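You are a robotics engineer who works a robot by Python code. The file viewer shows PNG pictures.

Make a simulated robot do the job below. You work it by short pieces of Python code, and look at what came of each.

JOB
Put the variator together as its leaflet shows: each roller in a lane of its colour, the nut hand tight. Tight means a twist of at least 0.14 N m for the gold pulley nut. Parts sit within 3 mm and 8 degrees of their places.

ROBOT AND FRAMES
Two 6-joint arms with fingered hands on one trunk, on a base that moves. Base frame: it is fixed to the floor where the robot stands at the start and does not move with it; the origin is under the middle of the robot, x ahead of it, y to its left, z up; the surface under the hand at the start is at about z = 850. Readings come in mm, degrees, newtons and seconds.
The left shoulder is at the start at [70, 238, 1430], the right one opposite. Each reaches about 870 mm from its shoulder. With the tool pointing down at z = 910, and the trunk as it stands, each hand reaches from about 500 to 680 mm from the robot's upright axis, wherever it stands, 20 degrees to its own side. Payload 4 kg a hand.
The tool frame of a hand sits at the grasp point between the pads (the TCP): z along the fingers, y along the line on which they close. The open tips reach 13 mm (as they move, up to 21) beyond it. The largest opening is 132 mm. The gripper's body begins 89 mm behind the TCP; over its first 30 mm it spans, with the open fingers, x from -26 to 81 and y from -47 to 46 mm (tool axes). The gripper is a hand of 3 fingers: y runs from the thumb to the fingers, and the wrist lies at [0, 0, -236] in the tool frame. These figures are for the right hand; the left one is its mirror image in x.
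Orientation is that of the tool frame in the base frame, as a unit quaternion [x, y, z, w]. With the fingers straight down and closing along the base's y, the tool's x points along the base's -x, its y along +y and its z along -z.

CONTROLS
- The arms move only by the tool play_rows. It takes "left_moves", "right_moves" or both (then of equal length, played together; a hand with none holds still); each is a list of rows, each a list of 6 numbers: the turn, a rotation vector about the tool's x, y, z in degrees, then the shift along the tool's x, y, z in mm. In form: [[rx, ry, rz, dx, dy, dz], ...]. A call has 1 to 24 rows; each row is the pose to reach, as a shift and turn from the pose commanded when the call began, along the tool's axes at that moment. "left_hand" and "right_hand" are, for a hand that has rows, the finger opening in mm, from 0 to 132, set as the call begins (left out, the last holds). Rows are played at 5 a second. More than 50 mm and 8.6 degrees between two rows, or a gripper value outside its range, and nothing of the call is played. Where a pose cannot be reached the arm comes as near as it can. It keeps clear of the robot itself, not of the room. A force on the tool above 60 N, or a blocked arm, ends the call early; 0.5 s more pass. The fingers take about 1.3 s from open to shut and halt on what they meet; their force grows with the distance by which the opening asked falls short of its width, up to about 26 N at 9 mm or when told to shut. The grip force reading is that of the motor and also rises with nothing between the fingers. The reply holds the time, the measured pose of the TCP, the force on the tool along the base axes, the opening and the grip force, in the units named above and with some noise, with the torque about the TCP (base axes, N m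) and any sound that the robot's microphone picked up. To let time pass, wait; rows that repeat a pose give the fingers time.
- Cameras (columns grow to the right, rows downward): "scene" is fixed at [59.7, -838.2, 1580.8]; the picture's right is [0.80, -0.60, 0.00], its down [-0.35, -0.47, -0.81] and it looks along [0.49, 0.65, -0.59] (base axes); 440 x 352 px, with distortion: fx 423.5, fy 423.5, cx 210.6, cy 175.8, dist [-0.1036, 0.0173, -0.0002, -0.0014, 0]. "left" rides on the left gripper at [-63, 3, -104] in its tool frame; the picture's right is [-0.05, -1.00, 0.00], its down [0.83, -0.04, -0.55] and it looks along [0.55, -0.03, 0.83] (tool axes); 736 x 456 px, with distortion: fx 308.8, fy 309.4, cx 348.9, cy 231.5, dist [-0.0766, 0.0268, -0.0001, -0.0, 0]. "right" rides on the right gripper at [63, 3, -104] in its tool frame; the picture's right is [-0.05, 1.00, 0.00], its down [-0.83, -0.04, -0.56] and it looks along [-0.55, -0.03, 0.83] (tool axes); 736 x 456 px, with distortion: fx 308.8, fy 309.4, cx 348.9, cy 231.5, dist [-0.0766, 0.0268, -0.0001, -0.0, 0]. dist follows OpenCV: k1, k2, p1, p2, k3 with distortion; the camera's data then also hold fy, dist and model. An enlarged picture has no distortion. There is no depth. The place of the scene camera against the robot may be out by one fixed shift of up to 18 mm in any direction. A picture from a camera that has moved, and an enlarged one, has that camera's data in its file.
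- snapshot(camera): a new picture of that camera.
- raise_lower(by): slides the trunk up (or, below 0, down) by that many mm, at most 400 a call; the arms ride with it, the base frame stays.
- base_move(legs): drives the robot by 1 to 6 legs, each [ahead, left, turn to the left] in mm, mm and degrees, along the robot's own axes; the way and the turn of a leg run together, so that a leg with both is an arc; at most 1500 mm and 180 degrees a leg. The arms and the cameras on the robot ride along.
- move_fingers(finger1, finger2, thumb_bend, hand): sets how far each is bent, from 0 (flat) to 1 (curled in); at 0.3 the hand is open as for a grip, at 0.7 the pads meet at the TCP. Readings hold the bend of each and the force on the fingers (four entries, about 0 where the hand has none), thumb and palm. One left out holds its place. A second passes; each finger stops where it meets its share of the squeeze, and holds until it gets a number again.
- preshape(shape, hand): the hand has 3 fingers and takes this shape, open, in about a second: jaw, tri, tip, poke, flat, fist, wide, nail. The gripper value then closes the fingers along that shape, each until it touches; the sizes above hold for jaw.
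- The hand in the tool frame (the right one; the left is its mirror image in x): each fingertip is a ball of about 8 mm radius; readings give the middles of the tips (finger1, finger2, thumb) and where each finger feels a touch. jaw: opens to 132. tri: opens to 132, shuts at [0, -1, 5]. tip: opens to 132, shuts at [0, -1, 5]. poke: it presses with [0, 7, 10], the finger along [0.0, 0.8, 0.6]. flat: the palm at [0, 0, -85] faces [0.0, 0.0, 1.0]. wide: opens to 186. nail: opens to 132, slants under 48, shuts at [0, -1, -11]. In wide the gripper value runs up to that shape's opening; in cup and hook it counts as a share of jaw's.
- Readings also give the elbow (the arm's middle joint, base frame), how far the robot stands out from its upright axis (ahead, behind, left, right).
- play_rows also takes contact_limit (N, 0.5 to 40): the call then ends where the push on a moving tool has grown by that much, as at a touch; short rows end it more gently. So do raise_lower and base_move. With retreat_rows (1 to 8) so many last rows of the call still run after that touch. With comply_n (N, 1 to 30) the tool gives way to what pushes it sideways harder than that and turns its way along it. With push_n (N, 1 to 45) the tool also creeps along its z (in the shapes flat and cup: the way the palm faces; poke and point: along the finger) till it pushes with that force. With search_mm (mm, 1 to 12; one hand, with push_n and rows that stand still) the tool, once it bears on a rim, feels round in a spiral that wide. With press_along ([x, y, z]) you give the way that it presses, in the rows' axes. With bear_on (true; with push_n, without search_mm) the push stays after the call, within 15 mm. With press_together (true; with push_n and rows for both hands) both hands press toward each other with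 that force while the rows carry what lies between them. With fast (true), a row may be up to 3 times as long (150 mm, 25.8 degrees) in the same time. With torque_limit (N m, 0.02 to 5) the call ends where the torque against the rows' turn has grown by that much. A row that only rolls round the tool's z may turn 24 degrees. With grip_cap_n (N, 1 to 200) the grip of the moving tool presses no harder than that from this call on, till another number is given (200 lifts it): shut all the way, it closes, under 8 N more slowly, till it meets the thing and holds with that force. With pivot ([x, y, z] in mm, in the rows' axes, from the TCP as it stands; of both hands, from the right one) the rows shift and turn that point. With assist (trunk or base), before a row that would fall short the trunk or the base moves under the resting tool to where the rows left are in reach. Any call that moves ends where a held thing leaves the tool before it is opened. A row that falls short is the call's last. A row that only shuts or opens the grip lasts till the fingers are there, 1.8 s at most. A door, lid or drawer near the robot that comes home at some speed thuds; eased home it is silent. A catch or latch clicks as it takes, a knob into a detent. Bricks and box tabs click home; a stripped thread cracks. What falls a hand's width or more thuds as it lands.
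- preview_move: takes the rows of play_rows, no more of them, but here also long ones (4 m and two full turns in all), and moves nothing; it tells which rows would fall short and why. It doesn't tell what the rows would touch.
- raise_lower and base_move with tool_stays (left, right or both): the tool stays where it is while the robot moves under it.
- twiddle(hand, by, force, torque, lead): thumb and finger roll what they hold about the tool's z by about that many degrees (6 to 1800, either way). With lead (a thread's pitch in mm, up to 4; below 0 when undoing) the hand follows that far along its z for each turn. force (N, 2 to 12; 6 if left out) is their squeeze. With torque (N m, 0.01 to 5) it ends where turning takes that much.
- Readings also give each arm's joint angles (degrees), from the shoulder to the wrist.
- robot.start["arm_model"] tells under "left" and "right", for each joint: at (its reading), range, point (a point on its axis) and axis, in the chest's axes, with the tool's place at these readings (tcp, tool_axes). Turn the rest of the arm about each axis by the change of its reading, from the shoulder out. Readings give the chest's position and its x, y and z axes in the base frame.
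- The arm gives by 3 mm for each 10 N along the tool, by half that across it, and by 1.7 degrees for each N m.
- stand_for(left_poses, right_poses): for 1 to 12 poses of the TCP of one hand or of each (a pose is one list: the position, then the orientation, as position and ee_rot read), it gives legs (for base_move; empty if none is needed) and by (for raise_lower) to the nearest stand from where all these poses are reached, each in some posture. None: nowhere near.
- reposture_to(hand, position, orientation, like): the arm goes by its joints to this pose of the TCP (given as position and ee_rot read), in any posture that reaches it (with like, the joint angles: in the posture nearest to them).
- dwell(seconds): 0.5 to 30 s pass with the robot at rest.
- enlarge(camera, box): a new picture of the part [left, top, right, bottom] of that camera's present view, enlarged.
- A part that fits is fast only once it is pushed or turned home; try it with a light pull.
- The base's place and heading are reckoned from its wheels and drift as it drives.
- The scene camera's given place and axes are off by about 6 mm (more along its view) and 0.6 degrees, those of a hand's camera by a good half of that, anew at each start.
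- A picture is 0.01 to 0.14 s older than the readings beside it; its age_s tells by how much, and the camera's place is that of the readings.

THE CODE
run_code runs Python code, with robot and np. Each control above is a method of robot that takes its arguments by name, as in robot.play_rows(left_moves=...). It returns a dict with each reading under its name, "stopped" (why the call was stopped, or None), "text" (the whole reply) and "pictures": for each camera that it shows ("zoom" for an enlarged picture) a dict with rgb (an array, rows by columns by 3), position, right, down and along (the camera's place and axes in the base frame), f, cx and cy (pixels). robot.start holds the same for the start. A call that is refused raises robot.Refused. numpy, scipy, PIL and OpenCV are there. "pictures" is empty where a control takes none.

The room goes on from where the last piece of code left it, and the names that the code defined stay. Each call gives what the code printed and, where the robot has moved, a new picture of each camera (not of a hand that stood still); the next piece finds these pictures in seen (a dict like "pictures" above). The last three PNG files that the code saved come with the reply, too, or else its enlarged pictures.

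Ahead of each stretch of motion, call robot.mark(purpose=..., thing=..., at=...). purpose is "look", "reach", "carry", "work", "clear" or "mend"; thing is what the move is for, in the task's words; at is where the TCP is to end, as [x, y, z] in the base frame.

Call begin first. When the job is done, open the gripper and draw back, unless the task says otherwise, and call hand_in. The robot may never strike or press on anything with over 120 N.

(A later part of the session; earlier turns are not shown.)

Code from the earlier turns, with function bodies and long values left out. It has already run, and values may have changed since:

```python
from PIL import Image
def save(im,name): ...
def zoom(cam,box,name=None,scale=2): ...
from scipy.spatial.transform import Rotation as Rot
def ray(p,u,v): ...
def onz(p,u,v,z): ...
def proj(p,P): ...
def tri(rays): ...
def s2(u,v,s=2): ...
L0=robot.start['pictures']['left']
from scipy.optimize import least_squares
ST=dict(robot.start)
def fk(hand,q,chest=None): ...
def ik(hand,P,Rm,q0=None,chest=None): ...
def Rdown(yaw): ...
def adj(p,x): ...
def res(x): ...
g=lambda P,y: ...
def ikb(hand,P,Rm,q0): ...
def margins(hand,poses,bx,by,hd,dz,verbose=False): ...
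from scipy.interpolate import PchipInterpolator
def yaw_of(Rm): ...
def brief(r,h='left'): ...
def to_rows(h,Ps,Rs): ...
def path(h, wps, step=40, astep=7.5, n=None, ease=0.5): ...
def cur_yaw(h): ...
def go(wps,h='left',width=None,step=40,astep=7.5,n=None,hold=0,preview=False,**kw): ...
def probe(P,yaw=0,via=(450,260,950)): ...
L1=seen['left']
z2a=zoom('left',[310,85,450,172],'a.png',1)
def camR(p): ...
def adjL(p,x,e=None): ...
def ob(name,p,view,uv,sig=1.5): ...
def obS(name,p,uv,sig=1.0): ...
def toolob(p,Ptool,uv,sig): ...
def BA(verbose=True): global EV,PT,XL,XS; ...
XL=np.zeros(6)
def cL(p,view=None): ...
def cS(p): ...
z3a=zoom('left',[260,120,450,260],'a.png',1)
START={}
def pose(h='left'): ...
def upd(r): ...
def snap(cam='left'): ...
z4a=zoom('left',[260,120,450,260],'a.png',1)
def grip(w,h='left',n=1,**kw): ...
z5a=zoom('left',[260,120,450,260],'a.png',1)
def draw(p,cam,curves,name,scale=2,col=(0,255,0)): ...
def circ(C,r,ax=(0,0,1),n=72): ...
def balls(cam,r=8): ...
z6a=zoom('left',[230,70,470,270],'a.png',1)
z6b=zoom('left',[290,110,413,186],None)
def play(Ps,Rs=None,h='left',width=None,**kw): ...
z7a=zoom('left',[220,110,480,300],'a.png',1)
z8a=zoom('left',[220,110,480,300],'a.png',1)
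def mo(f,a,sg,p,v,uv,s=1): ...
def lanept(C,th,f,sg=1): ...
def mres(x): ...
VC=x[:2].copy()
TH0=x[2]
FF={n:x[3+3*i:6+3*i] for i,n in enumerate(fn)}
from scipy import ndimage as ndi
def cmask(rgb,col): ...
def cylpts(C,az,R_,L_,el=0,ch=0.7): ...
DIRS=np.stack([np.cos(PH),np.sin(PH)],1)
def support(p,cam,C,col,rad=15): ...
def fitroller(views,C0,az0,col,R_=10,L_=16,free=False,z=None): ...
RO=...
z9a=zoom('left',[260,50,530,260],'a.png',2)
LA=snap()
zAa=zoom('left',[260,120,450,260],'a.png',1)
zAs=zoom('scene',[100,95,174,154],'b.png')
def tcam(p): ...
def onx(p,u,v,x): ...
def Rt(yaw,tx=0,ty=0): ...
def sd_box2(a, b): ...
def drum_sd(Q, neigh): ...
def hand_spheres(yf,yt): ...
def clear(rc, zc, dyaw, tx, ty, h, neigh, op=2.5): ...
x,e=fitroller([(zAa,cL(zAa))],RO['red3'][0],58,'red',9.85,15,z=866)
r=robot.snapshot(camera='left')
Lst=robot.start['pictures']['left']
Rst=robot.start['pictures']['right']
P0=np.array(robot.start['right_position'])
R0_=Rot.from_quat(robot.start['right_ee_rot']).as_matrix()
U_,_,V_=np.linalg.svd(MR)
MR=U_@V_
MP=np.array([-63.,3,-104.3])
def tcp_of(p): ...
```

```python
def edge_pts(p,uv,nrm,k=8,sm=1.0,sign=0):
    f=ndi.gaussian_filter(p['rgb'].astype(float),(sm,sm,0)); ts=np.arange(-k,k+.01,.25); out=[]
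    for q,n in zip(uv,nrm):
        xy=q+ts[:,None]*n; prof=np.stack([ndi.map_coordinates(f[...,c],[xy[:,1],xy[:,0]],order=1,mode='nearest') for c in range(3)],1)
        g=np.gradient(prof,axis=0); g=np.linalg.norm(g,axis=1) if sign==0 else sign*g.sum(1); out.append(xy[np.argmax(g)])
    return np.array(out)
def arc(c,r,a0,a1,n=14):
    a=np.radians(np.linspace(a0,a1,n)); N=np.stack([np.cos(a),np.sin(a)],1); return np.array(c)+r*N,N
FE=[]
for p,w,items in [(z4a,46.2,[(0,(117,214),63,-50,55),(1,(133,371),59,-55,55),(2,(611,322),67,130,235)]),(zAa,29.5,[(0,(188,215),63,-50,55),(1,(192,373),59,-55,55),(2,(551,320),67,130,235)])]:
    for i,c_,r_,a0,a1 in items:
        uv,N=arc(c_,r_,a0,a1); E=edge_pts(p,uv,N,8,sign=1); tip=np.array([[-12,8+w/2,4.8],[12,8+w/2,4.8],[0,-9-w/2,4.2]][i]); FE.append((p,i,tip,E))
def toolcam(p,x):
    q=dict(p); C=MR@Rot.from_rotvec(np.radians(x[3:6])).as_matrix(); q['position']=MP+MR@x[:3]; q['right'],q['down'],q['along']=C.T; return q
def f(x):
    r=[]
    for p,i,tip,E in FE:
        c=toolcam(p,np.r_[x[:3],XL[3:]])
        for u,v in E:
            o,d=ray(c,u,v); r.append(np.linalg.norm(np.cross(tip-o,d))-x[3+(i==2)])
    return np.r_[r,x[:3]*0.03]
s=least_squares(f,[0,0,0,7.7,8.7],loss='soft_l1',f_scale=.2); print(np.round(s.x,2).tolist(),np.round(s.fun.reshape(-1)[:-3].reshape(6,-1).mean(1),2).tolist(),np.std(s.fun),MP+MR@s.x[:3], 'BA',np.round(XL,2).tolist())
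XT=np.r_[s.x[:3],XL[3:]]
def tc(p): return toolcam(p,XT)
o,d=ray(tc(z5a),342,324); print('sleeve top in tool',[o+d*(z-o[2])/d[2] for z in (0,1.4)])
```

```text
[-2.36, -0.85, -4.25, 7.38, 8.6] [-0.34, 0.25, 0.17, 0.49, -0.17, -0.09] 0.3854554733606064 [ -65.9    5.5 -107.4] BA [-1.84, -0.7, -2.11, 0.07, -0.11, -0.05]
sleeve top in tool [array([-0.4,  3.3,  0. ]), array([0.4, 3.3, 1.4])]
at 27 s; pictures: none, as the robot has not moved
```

```python
XT[:3]=[-2.2,-0.8,-3.0]
def look(name=None):
    p=snap(); P1,R1=tcp_of(p); P0=np.array(ST['left_position'],float); R0_=Rot.from_quat(ST['left_ee_rot']).as_matrix()
    START['left']=((P0+P1)/2,Rot.from_matrix(np.array([R0_,R1])).mean().as_matrix()); return p
def bc(p,PR=None):
    P,Rm=pose() if PR is None else PR; t=tc(p); q=dict(p); q['position']=P+Rm@t['position']
    for k in('right','down','along'): q[k]=Rm@t[k]
    return q
def interp6(wps,step=40,astep=7.5,ease=.5,n=None):
    # wps: (P,(yaw,tx,ty)); smooth curve from the present pose
    P0,R0_=pose(); y0=cur_yaw('left'); e=Rot.from_matrix(Rdown(y0).T@R0_).as_euler('XYZ',degrees=True); y0-=e[2]
    e=Rot.from_matrix(Rdown(y0).T@R0_).as_euler('XYZ',degrees=True)
    X=np.array([np.r_[P0,y0,e[0],e[1]]]+[np.r_[np.array(P,float),o] for P,o in wps])
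    cost=lambda Y:np.maximum(np.linalg.norm(np.diff(Y[:,:3],axis=0),axis=1)/step,np.linalg.norm(np.diff(Y[:,3:],axis=0),axis=1)/astep)
    s=np.r_[0,np.cumsum(cost(X)+1e-6)]; f=PchipInterpolator(s,X); ss=np.linspace(0,s[-1],800); c=np.r_[0,np.cumsum(cost(f(ss)))]
    if n is None: n=max(1,int(np.ceil(c[-1]+(1. if c[-1]>1 else 0))))
    w=np.ones(n)
    if n>=3: w[0]=w[-1]=ease
    Z=f(np.interp(np.cumsum(w)/w.sum()*c[-1],c,ss))
    return [z[:3] for z in Z],[Rt(*z[3:]) for z in Z]
def go6(wps,width=None,step=40,astep=7.5,n=None,preview=False,**kw):
    Ps,Rs=interp6(wps,step,astep,n=n)
    if preview:
        k=max(1,int(np.ceil(len(Ps)/24))); idx=list(range(len(Ps)-1,-1,-k))[::-1]
        t=robot.preview_move(left_moves=to_rows('left',[Ps[i] for i in idx],[Rs[i] for i in idx]))['text'].split('\n')[0]; print(len(Ps),t); return 'short' not in t
    if len(Ps)<=24: return play(Ps,Rs,width=width,**kw)
    m=(len(Ps)+1)//2; r=play(Ps[:m],Rs[:m],width=width,**kw)
    if r['stopped'] is None:
        START['left']=(Ps[m-1],Rs[m-1]); r=play(Ps[m:],Rs[m:],**kw)
    return r
GREF=np.array([0,1.4,10.4])
def pick(C,yaw,tx=-7,ref=GREF,cap=5):
    T=np.array(C)-Rt(yaw,tx)@ref
    r=go6([(T+[0,0,9],(yaw,tx,0)),(T,(yaw,tx,0))],step=9,astep=4,contact_limit=2.5)
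    return r
look(); x,e=fitroller([(zAa,bc(zAa))],RO['red3'][0],58,'red',9.85,15,z=866); print(x,e,pose()[0])
C=np.array([x[0],x[1],866]); yaw=x[2]-90
robot.mark(purpose="reach",thing="red roller",at=(C+[0,0,10.4]).tolist())
r=pick(C,yaw)
look(); zBa=zoom('left',[260,140,450,280],'a.png',1)
x,e=fitroller([(zBa,bc(zBa))],C,58,'red',9.85,15,z=866); P,Rm=pose(); print(x,e,'in tool',Rm.T@(np.array([x[0],x[1],866])-P))
```

```text
[584.7 276.9  58.6 865.8   9.8  15. ] 0.06959949159853158 [584.8 279.1 899.4]
t 28.9 stop None P [583.8 274.  875.1] yaw -31.4 z [0.064, 0.102, -0.993] F [-0.2, 0.9, 0.5] T [0.01, 0.0, 0.0] w 29.5 gf 0.0 q [4.6, 37.2, 0.0, 67.6, 32.2, -73.0, 57.8]
  > left joints allow a turn about the tool's z of: [230.0, -110.0]
[584.9 277.6  58.3 866.    9.8  15. ] 0.07511026167536114 in tool [0.8 2.4 9.4]
at 29 s; pictures: scene, left, a.png
```

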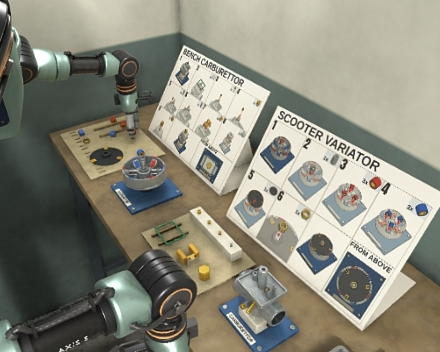

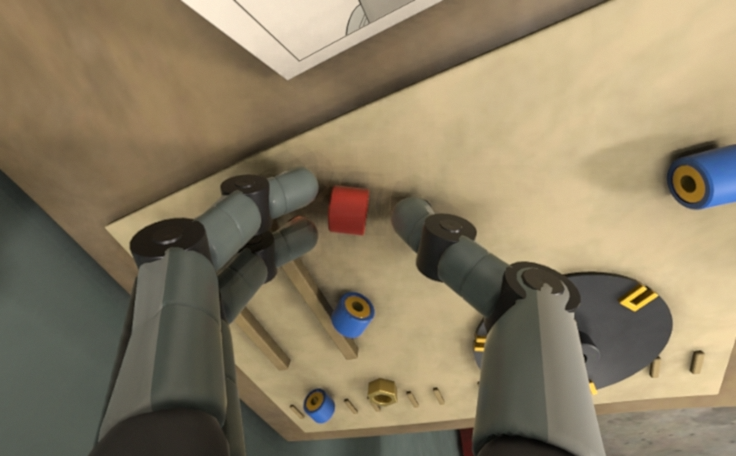

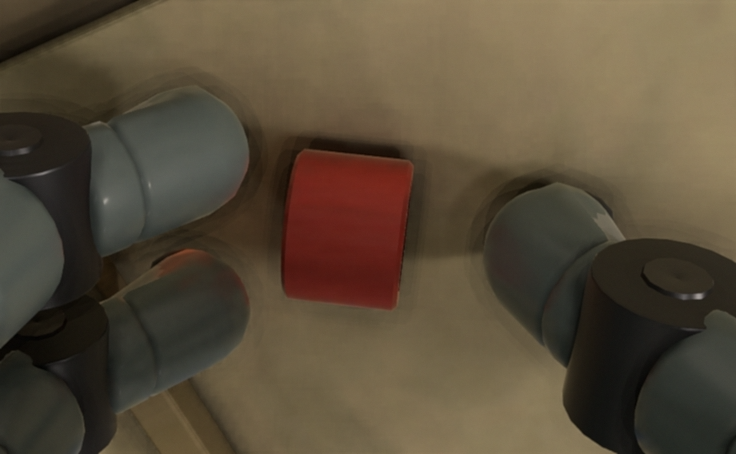

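```python
r=grip(0,grip_cap_n=5)
look(); zCa=zoom('left',[285,165,410,255],'a.png',1); zCs=zoom('scene',[105,105,165,150],'b.png')
```

```text
t 30.2 stop None P [583.6 274.3 875.3] yaw -31.4 z [0.064, 0.102, -0.993] F [-1.0, 0.2, 0.2] T [0.01, 0.03, 0.03] w 10.7 gf 5.1 q [4.6, 37.2, 0.0, 67.7, 32.2, -73.0, 57.8]
  > left joints allow a turn about the tool's z of: [230.0, -110.0]
[[-12.0, 13.3, 6.3], [12.0, 13.8, 5.3], [-0.3, -13.3, 3.5]] [1.9, 2.0, 0.0, 0.0, 4.2, 0.0] [[-7.7, 7.8, 5.6], [8.3, 8.1, 6.4], [-0.6, -7.5, 5.0]]
at 30 s; pictures: scene, left, a.png, b.png
```

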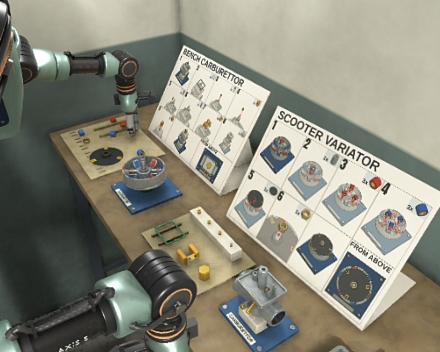

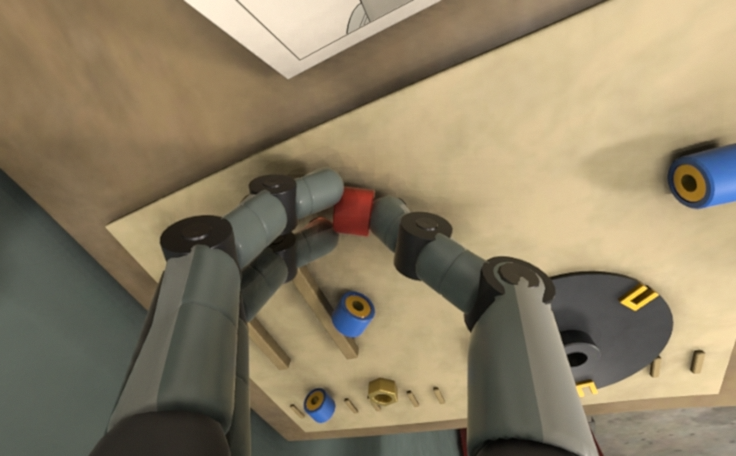

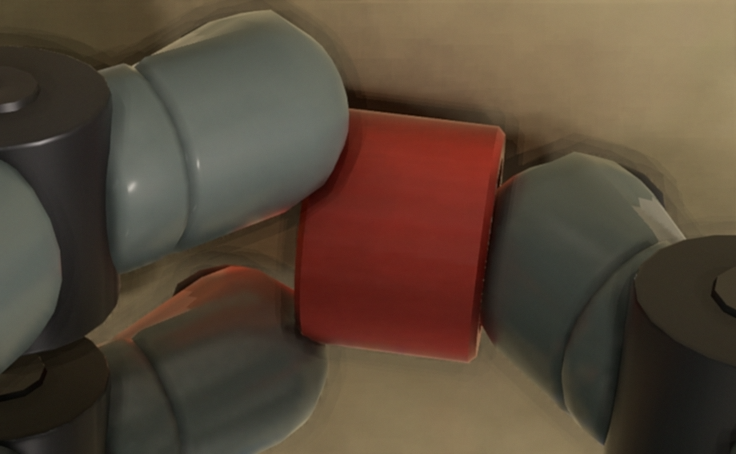

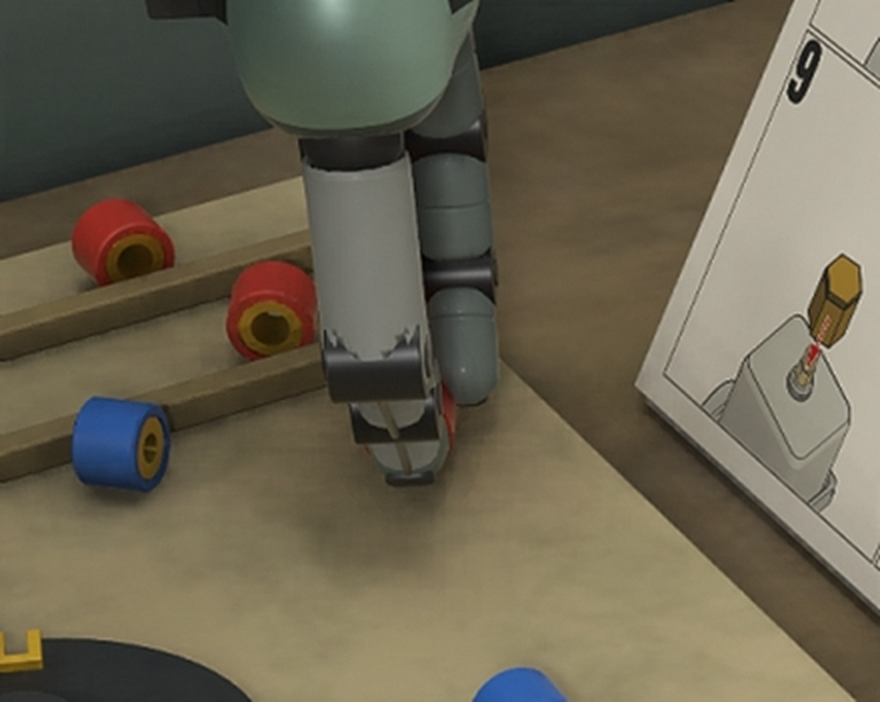

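```python
def lanepos(th,rc,z,t=0): return lanept(VC,th,(rc,t,z))
def held(p,col,C0=(0,0.5,10),el0=7):
    # roller pose in the tool frame from its outline; fingers hide parts, so the loss is robust
    cam=tc(p); h=support(p,cam,np.array(C0,float),col); sc=cam['f']/((np.array(C0)-cam['position'])@cam['along'])
    def f(x): return np.r_[((proj(cam,np.vstack(cylpts(x[:3],x[3],9.85,15,x[4])))@DIRS.T).max(0)-h)/sc,(x[0]-C0[0])*.3,(x[2]-C0[2])*.1,(x[4]-el0)*.03]
    s=least_squares(f,[*C0,90,el0],loss='cauchy',f_scale=0.15); return s.x,float(np.median(np.abs(s.fun)))
print(held(zCa,'red'))
th=TH0+120; yaw=th-180+2; P,Rm=pose(); o=(yaw,-7,0); ref=np.array([0,0.5,9.6])
T=lanepos(th,28,943)-Rt(*o)@ref
wp=[(P+[-2,-3,25],(-31.5,-7,0)),((520,165,948),o),((456,48,965),o),(T+[0.5,5,7],o),(T,o)]
ok=go6(wp,preview=True,step=34)
if ok:
    robot.mark(purpose="carry",thing="red roller",at=(T-[0,0,19]).tolist())
    r=go6(wp,step=34)
    look(); zDa=zoom('left',[285,165,410,255],'a.png',1); zDb=zoom('left',[210,70,500,300],'b.png',2); zDs=zoom('scene',[105,135,179,194],'c.png')
    print(held(zDa,'red'))
```

```text
(array([ 0.9,  0.3,  9.1, 93.9,  3.4]), 0.0951440271691514)
12 every row is in reach
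t 33.2 stop None P [445.2   6.4 953.2] yaw -32.4 z [0.067, 0.108, -0.992] F [-1.2, 0.6, -0.3] T [0.01, -0.01, -0.01] w 9.1 gf 4.8 q [-15.6, -2.0, 0.0, 119.7, -8.7, -101.2, 66.4]
  > left joints allow a turn about the tool's z of: [230.0, -100.0]
(array([ 0.5,  0.3,  9.4, 90.8,  9.6]), 0.08442087429106447)
at 33 s; pictures: scene, left, a.png, b.png, c.png
```

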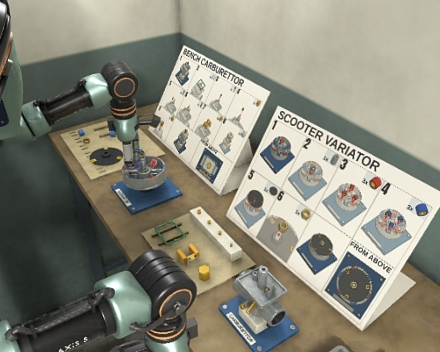

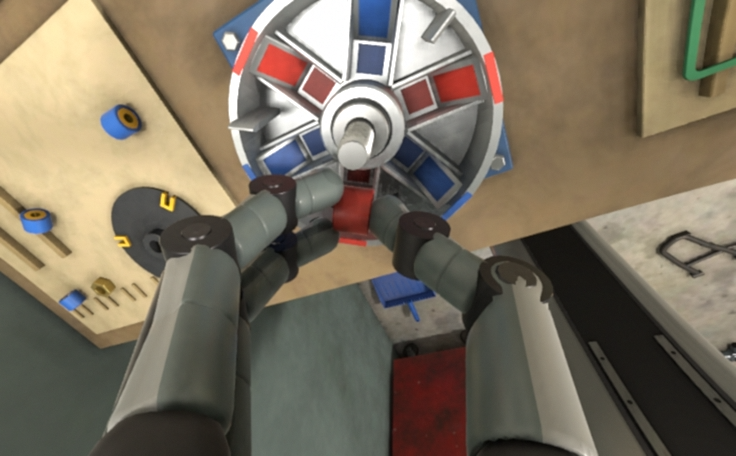

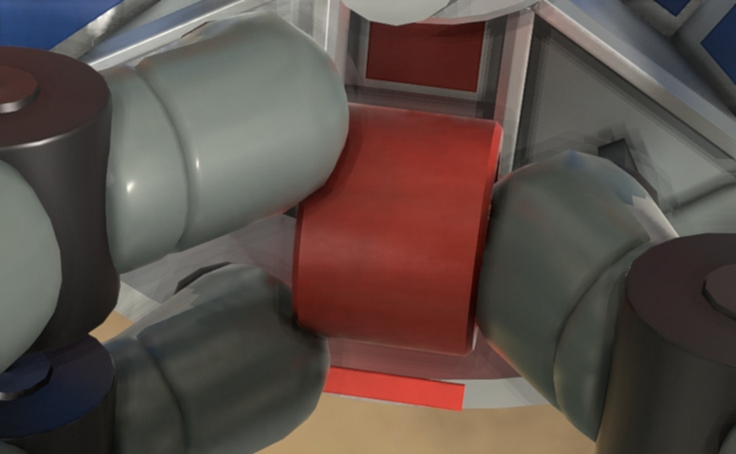

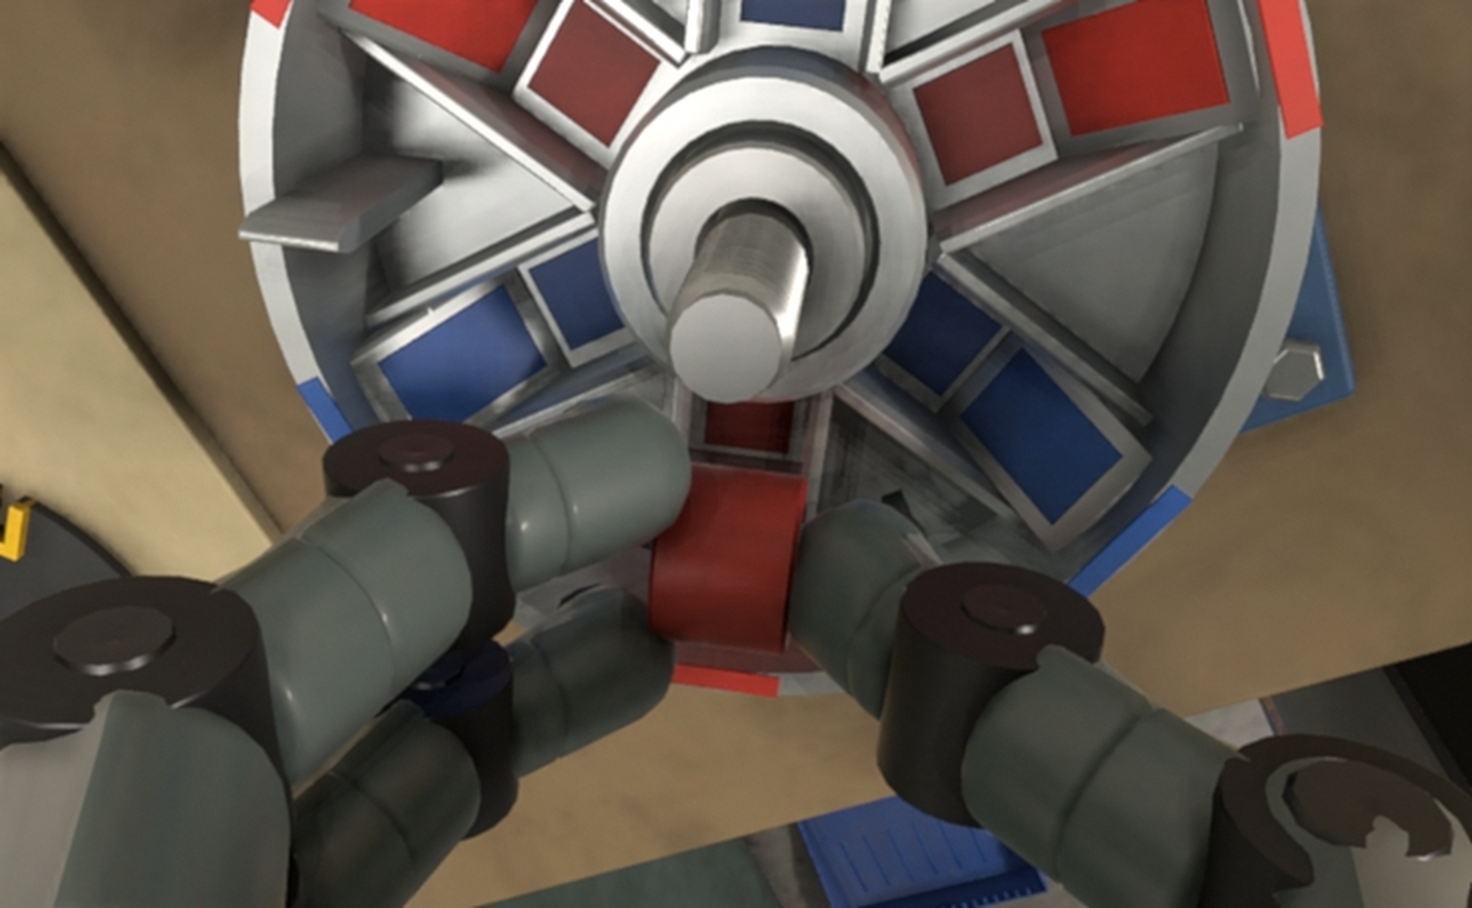

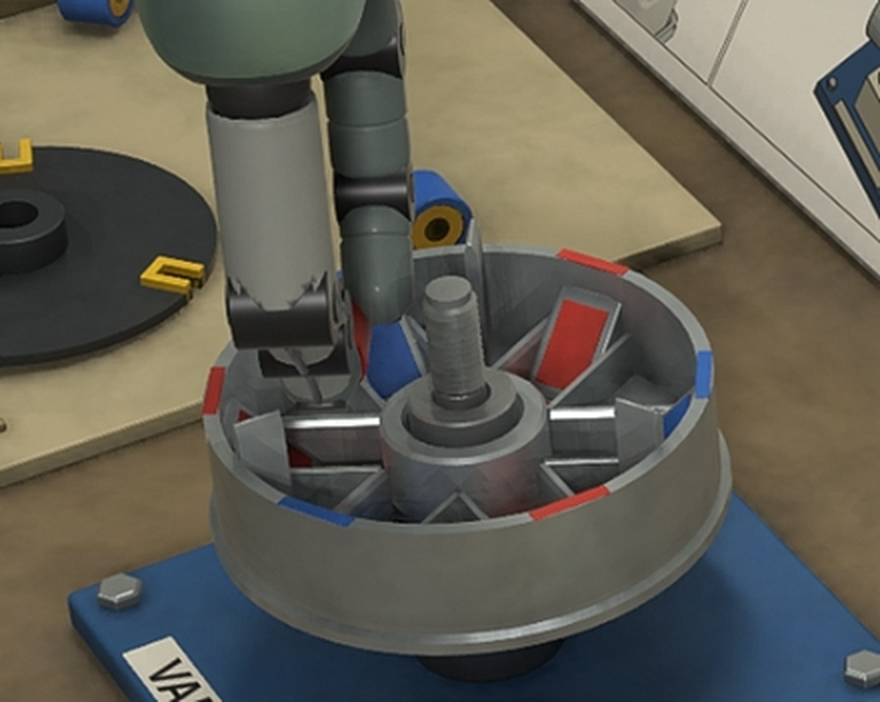

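```python
def quads(skip=()):
    Q=[]
    for k in range(6):
        th=TH0+60*k; col='red' if k%2==0 else 'blue'
        for a,b in (('fi','fo'),('ri','ro'),('mi','mo')):
            if (k in skip) and a!='mi': continue
            Q.append((col,np.array([lanept(VC,th,FF[a],1),lanept(VC,th,FF[b],1),lanept(VC,th,FF[b],-1),lanept(VC,th,FF[a],-1)])))
    return Q
def locate(p,skip=(),show=None,setpose=True):
    f=ndi.gaussian_filter(p['rgb'].astype(float),(.7,.7,0)); s_=f.sum(2)+10
    CM={'red':(f[...,0]-f[...,1])/s_,'blue':(f[...,2]-f[...,0])/s_}; H,W=s_.shape
    P0,R0_=pose(); x=np.zeros(6); PR=lambda x:(P0+x[:3],Rot.from_rotvec(np.radians(x[3:])).as_matrix()@R0_)
    sc=p['f']/160
    for k in (3.0*sc,1.5*sc,0.8*sc):
        cam=bc(p,PR(x)); A=[];B=[];N=[]; ts=np.arange(-k,k+.01,.25)
        for col,q in quads(skip):
            cen=proj(cam,q.mean(0))[0]
            for i in range(4):
                a,b=q[i],q[(i+1)%4]; ua,ub=proj(cam,[a,b]); e=(ub-ua)/np.linalg.norm(ub-ua); n=np.array([e[1],-e[0]]); n*=np.sign(n@((ua+ub)/2-cen))
                for t in np.linspace(.2,.8,4):
                    X=a+(b-a)*t; uv=proj(cam,X)[0]
                    if not(k<uv[0]<W-k and k<uv[1]<H-k): continue
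                    xy=uv+ts[:,None]*n; pr=ndi.map_coordinates(CM[col],[xy[:,1],xy[:,0]],order=1); g=-np.gradient(pr)*4; j=np.argmax(g)
                    if g[j]>0.03 and 0<j<len(ts)-1: A.append(X);B.append(xy[j]);N.append(n)
        A,B,N=map(np.array,(A,B,N))
        def fr(x): return np.r_[((proj(bc(p,PR(x)),A)-B)*N).sum(1)/sc/0.15,x[:3]/1.5,x[3:5]/0.1,x[5]/0.5]
        s=least_squares(fr,x,loss='cauchy',f_scale=1.5); x=s.x
    print('locate n',len(A),'med mm',round(float(np.median(np.abs(s.fun[:-6])))*.15,3),'corr',np.round(x,2).tolist())
    if show: draw(p,bc(p,PR(x)),[np.vstack([q,q[:1]]) for c_,q in quads()],show)
    if setpose: START['left']=PR(x)
    return PR(x)
def inlane(th,hx):
    P,Rm=pose(); C=P+Rm@hx[:3]; a=np.radians(th); d=C[:2]-VC; ax=Rm@np.array([np.cos(np.radians(hx[3]))*np.cos(np.radians(hx[4])),np.sin(np.radians(hx[3]))*np.cos(np.radians(hx[4])),np.sin(np.radians(hx[4]))])
    daz=(np.degrees(np.arctan2(ax[1],ax[0]))-th)%180-90
    print('roller r %.1f t %.1f z %.1f daz %.1f el %.1f'%(d@[np.cos(a),np.sin(a)],d@[-np.sin(a),np.cos(a)],C[2],daz,np.degrees(np.arcsin(ax[2])))); return daz
zDd=zoom('left',[200,0,540,260])
look(); locate(zDd,show='a.png'); hx,_=held(zDa,'red'); inlane(th,hx)
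draw(zDa,tc(zDa),cylpts(hx[:3],hx[3],9.85,15,hx[4]),'b.png')
```

```text
locate n 223 med mm 0.136 corr [-1.02, -0.46, -0.96, -0.03, 0.49, 0.0]
roller r 28.5 t 1.8 z 943.0 daz 1.0 el -2.7
at 33 s; pictures: a.png, b.png
```

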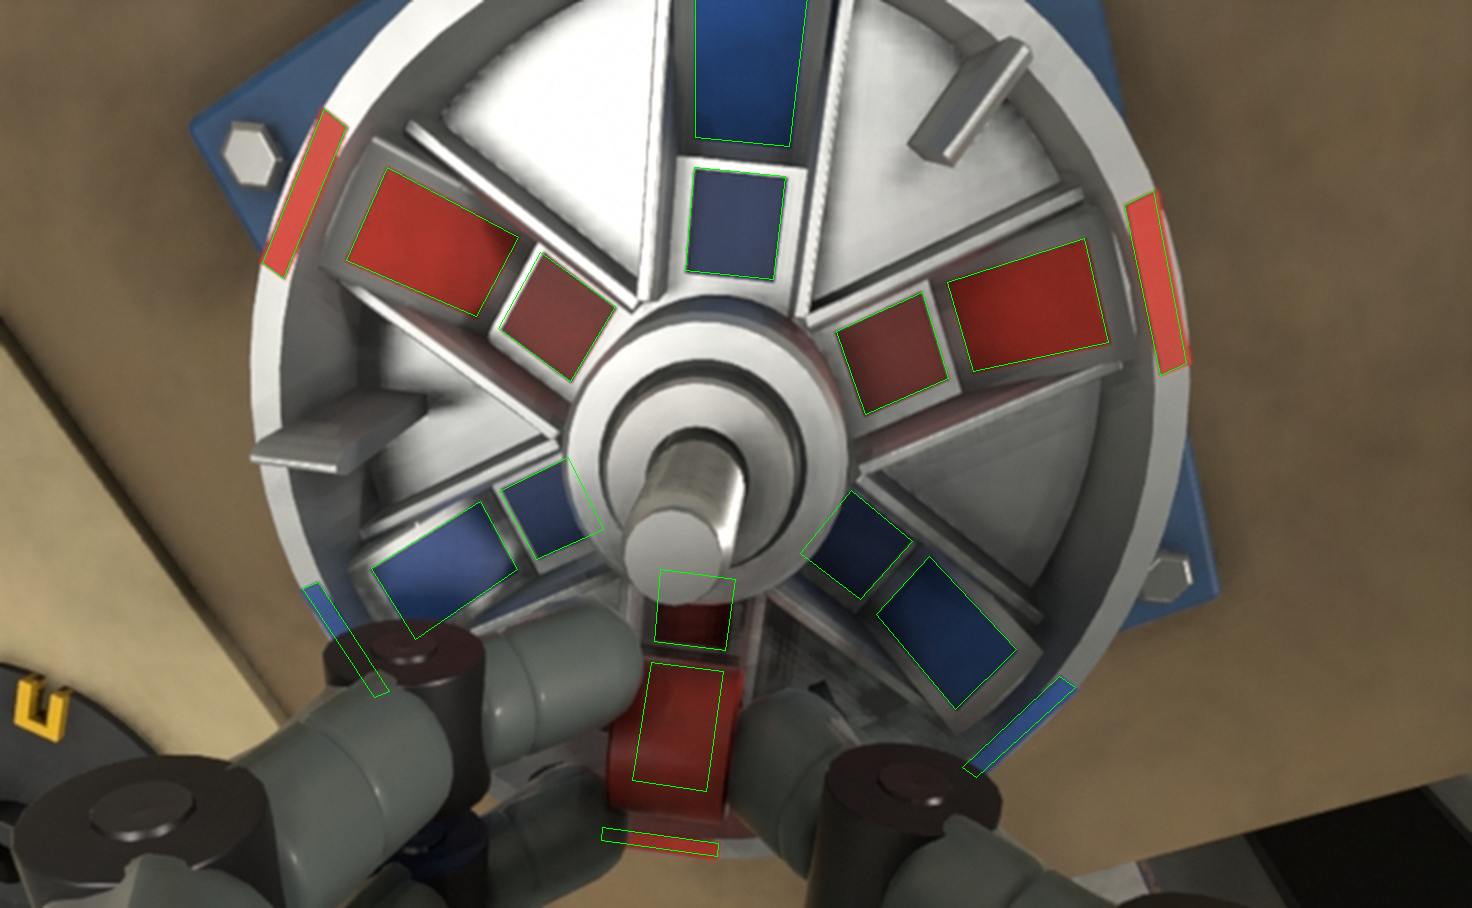

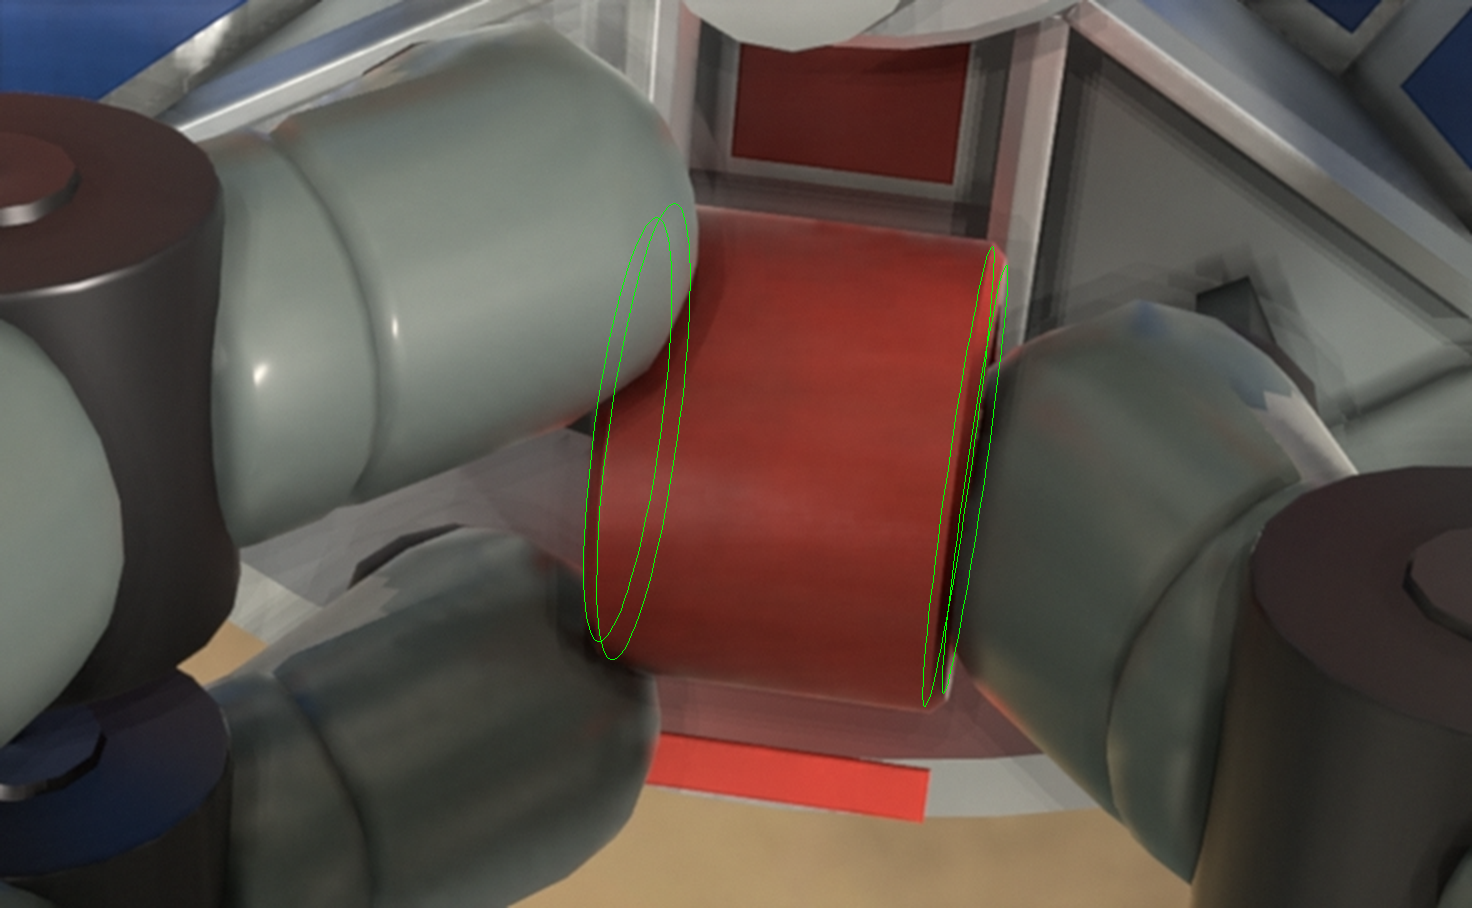

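```python
def lower(th,hx,z,rc=28.2,limit=2.5):
    P,Rm=pose(); C=P+Rm@hx[:3]; D=lanepos(th,rc,z)-C
    Ps=[P+D*[.7,.7,.2],P+D*[1,1,.5],P+D*[1,1,.8],P+D]
    return play(Ps,contact_limit=limit)
def check(th,col,skip=(),names=('a.png','b.png'),el0=7):
    global zH1,zH2,zH3
    look(); zH1=zoom('left',[285,165,410,255]); zH2=zoom('left',[190,0,550,330]); zH3=zoom('scene',[112,140,172,185],names[1])
    locate(zH2,skip); hx,e=held(zH1,col,el0=el0); print('held',hx,round(e,2),ST.get('left_touch')); inlane(th,hx)
    z=zoom('left',[240,130,470,290]); c=bc(z); P,Rm=pose()
    walls=[np.array([lanepos(th,18,915,s*8.9),lanepos(th,45,915,s*8.9)]) for s in(-1,1)]
    draw(z,c,walls+[q@Rm.T+P for q in cylpts(hx[:3],hx[3],9.85,15,hx[4])[2:]],names[0])
    return hx
robot.mark(purpose="carry",thing="red roller",at=(lanepos(th,28.2,933)).tolist())
r=lower(th,hx,923.0)
hx=check(th,'red')
```

```text
t 34.9 stop stopped in row 4 (left hand): the force on the tool changed by as much as was asked; the commanded pose now lies on the row's line, as far along as the tool got P [446.7   8.2 936.1] yaw -32.4 z [0.068, 0.105, -0.992] F [1.0, -0.4, 0.6] T [-0.01, 0.01, 0.01] w 9.1 gf 4.8 q [-16.0, -1.2, 0.0, 116.8, -7.8, -98.0, 67.3]
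  > left joints allow a turn about the tool's z of: [240.0, -100.0]
  > stopped in row 4 (left hand): the force on the tool changed by as much as was asked; the commanded pose now lies on the row's line, as far along as the tool got
locate n 204 med mm 0.171 corr [-1.06, -0.49, -0.93, 0.01, 0.45, 0.02]
held [ 0.1 -0.   2.6 92.3  8.3] 0.65 [[-7.8, 8.0, 6.0], [8.2, 7.5, 6.3], [-0.2, -7.7, 5.3]]
roller r 28.2 t 0.9 z 932.1 daz -0.5 el -1.4
at 35 s; pictures: scene, left, b.png, a.png
```

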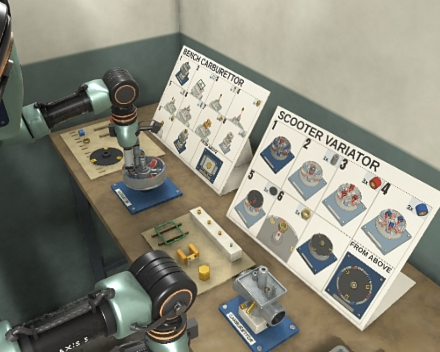

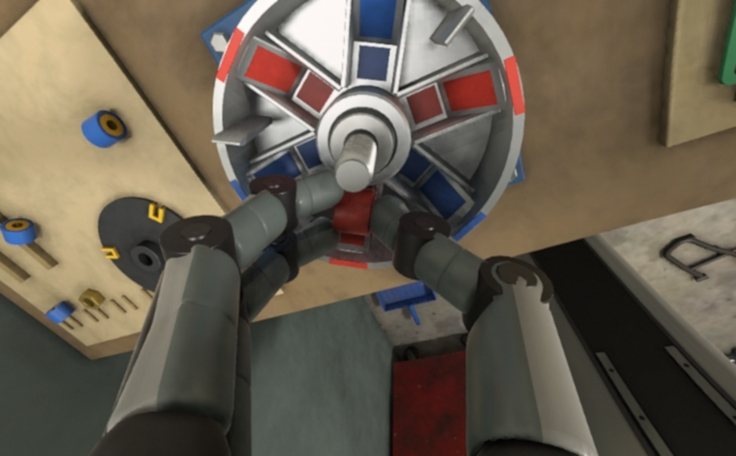

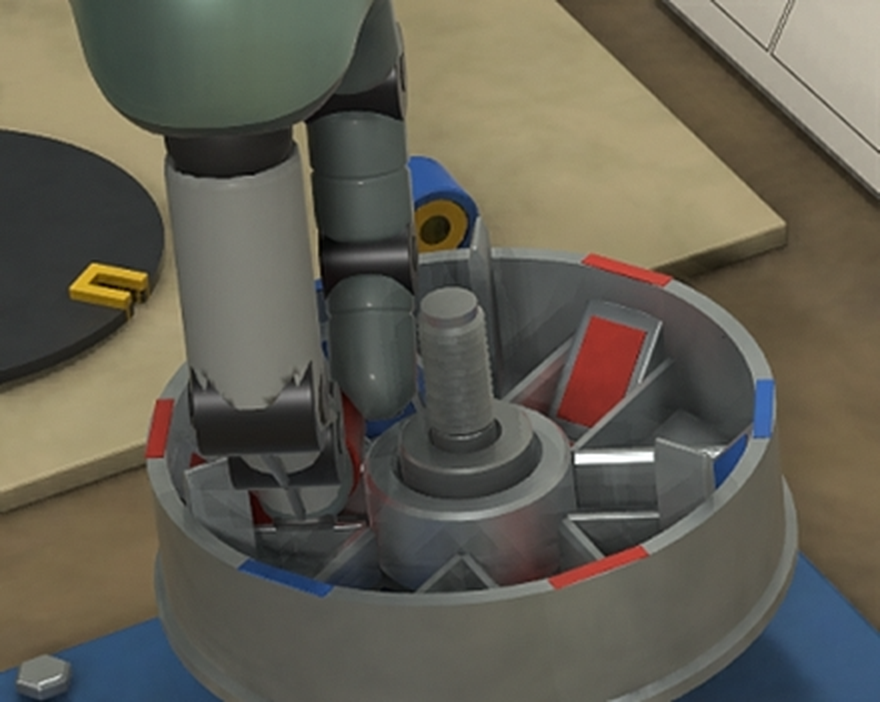

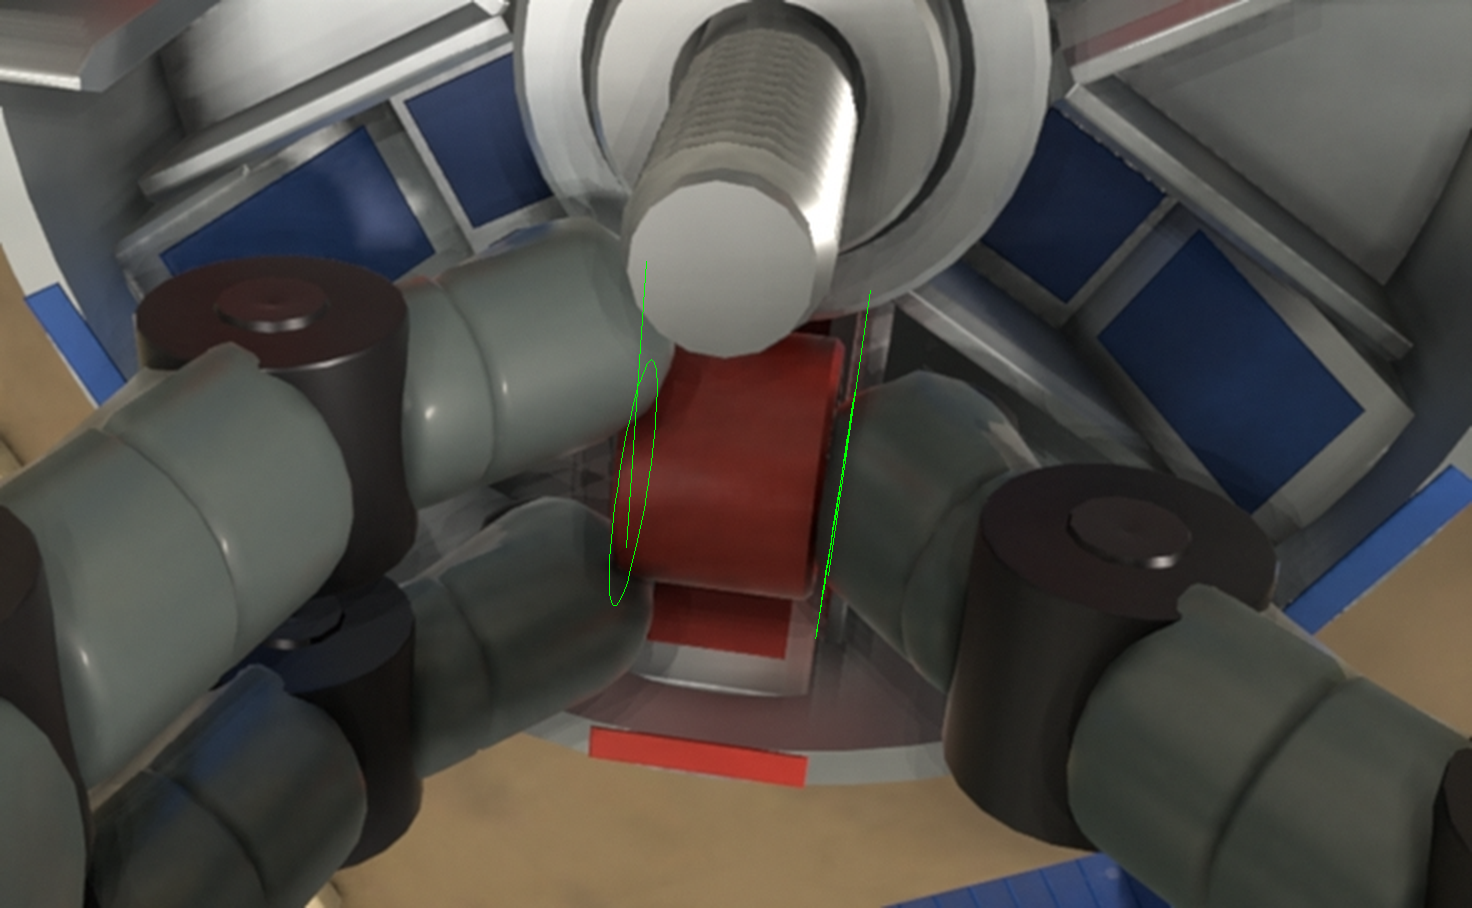

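```python
hx=np.array([0.5,0.3,9.4,91,8.]); inlane(th,hx)
P,Rm=pose(); D=lanepos(th,28.0,923)-(P+Rm@hx[:3]); print(D)
r=play([P+D],contact_limit=4)
look(); zH2=zoom('left',[190,0,550,330]); locate(zH2); inlane(th,hx); print(ST['left_finger forces'],ST.get('left_touch'))
zH1=zoom('left',[285,165,410,255],'a.png',1)
```

```text
roller r 28.7 t -0.2 z 925.4 daz 0.8 el -1.1
[ 0.4 -0.5 -2.4]
t 35.8 stop stopped in row 1 (left hand): the force on the tool changed by as much as was asked; the commanded pose now lies on the row's line, as far along as the tool got P [446.9   8.3 936.1] yaw -32.4 z [0.067, 0.108, -0.992] F [0.6, -1.5, 0.5] T [0.03, -0.04, -0.02] w 9.1 gf 4.8 q [-15.9, -1.2, 0.0, 116.8, -7.8, -98.1, 67.2]
  > left joints allow a turn about the tool's z of: [240.0, -100.0]
  > stopped in row 1 (left hand): the force on the tool changed by as much as was asked; the commanded pose now lies on the row's line, as far along as the tool got
locate n 208 med mm 0.147 corr [-1.05, -0.47, -0.98, -0.07, 0.45, -0.0]
roller r 28.5 t -0.4 z 925.4 daz 0.8 el -1.2
[2.6, 3.2, 0.0, 0.0, 5.4, 0.1] [[-7.0, 7.9, 6.0], [7.5, 8.0, 5.5], [0.1, -8.1, 5.0]]
at 36 s; pictures: scene, a.png
```

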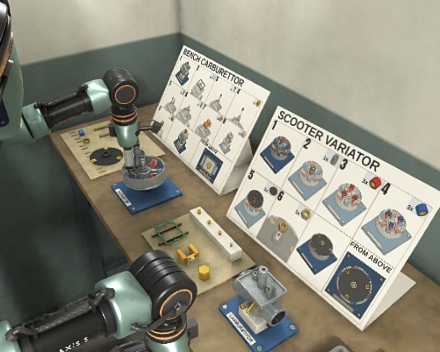

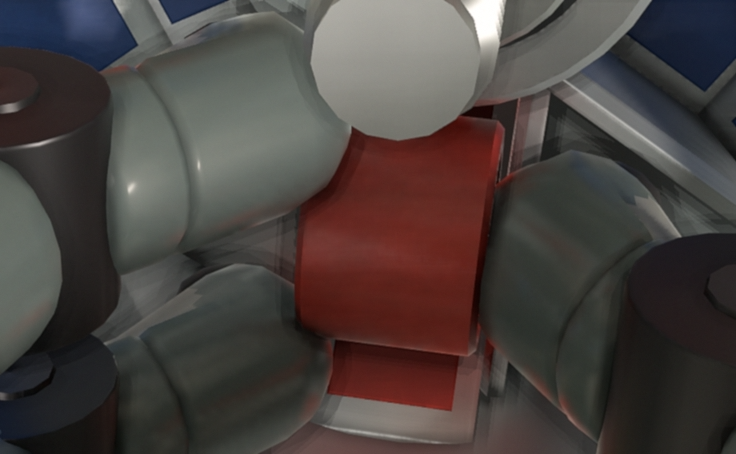

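```python
c=adjL(z6b,XL)
for a,b in [((350,321),(353,660)),((10,308),(10,646)),((1045,360),(1015,690)),((1465,377),(1465,705))]:
    A=onz(c,*s2(*a),915);B=onz(c,*s2(*b),915); print(A,B,abs((A-B)@[np.cos(np.radians(-4.2)),np.sin(np.radians(-4.2)),0]))
P,Rm=pose(); Rl=Rot.from_euler('z',-th,degrees=True).as_matrix()
tips=(np.array(ST['left_fingertips'])@Rm.T+P-[*VC,0])@Rl.T; print(tips,np.hypot(tips[:,0],tips[:,1]))
S_=hand_spheres(12.8,12.8); Q=(S_[:,:3]@Rm.T+P-[*VC,0])@Rl.T; print({k:round(float((v-S_[:,3]).min()),1) for k,v in drum_sd(Q,0).items()})
c=bc(zH1); walls=[np.array([lanepos(th,18,915,s*t),lanepos(th,45,915,s*t)]) for s in(-1,1) for t in (8.9,10.5)]
draw(zH1,c,walls,'a.png')
zz=zoom('scene',[122,152,152,176],None); im=Image.fromarray(zz['rgb']).resize((1320,1053),Image.LANCZOS); im.save('b.png')
print(r['text'])
```

```text
[480.   11.3 915. ] [461.4  12.6 915. ] 18.673789417298025
[481.2  29.  915. ] [462.7  31.5 915. ] 18.595718934358135
[477.1 -25.2 915. ] [458.7 -24.  915. ] 18.365182843068897
[475.6 -47.4 915. ] [457.2 -49.  915. ] 18.20874308894939
[[ 16.4 -13.  931.5]
 [ 40.6 -12.  931.7]
 [ 27.3  13.8 929.6]] [20.9 42.3 30.6]
{'hub': 1.4, 'sleeve': 2.2, 'shaft': 7.0, 'rim': 2.7, 'rib': -0.1, 'wall': 4.3}
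time_s: 35.8
left_position: [446.9, 8.3, 936.1]
left_ee_rot: [0.278, 0.958, 0.061, 0.017]
left_ft_force: [0.6, -1.5, 0.5]
left_torque: [0.03, -0.04, -0.02]
left_width: 9.1
left_gripper_force: 4.8
left_shape: tip
left_bend: [0.67, 0.67, 0.67]
left_finger forces: [2.6, 3.2, 0.0, 0.0, 5.4, 0.1]
left_fingertips: [[-12.0, 13.2, 4.7], [12.2, 13.0, 4.6], [-0.3, -13.3, 3.5]]
left_touch: [[-7.0, 7.9, 6.0], [7.5, 8.0, 5.5], [0.1, -8.1, 5.0]]
left_joint angles: [-15.9, -1.2, 0.0, 116.8, -7.8, -98.1, 67.2]
left_elbow: [119.1, 41.8, 1141.1]
right_position: [222.6, -520.0, 900.1]
right_ee_rot: [0.099, 0.995, 0.002, 0.0]
right_ft_force: [-0.3, 0.1, -0.3]
right_torque: [0.01, 0.0, -0.01]
right_width: 59.5
right_gripper_force: 0.1
right_shape: jaw
right_bend: [0.52, 0.52, 0.52]
right_finger forces: [0.1, 0.1, 0.1, 0.0, 0.1, 0.0]
right_fingertips: [[12.0, 38.8, 4.6], [-11.9, 37.8, 5.0], [0.0, -39.2, 3.9]]
right_joint angles: [-36.6, 20.9, 0.0, 122.1, 16.7, -83.8, -79.0]
right_elbow: [-84.1, -510.3, 1200.5]
left joints allow a turn about the tool's z of: [240.0, -100.0]
trunk travel left (down, up): [-903.0, 37.0]
robot x, y, heading: [63.4, -180.4, -11.1]
stands out: [419.0, 264.0, 314.0, 418.0]
chest position: [66.5, -182.0, 1457.5]
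chest axes: [[0.9806, -0.1959, -0.0008], [0.1959, 0.9806, 0.0004], [0.0007, -0.0005, 1.0]]
stopped in row 1 (left hand): the force on the tool changed by as much as was asked; the commanded pose now lies on the row's line, as far along as the tool got
at 36 s; pictures: a.png, b.png
```

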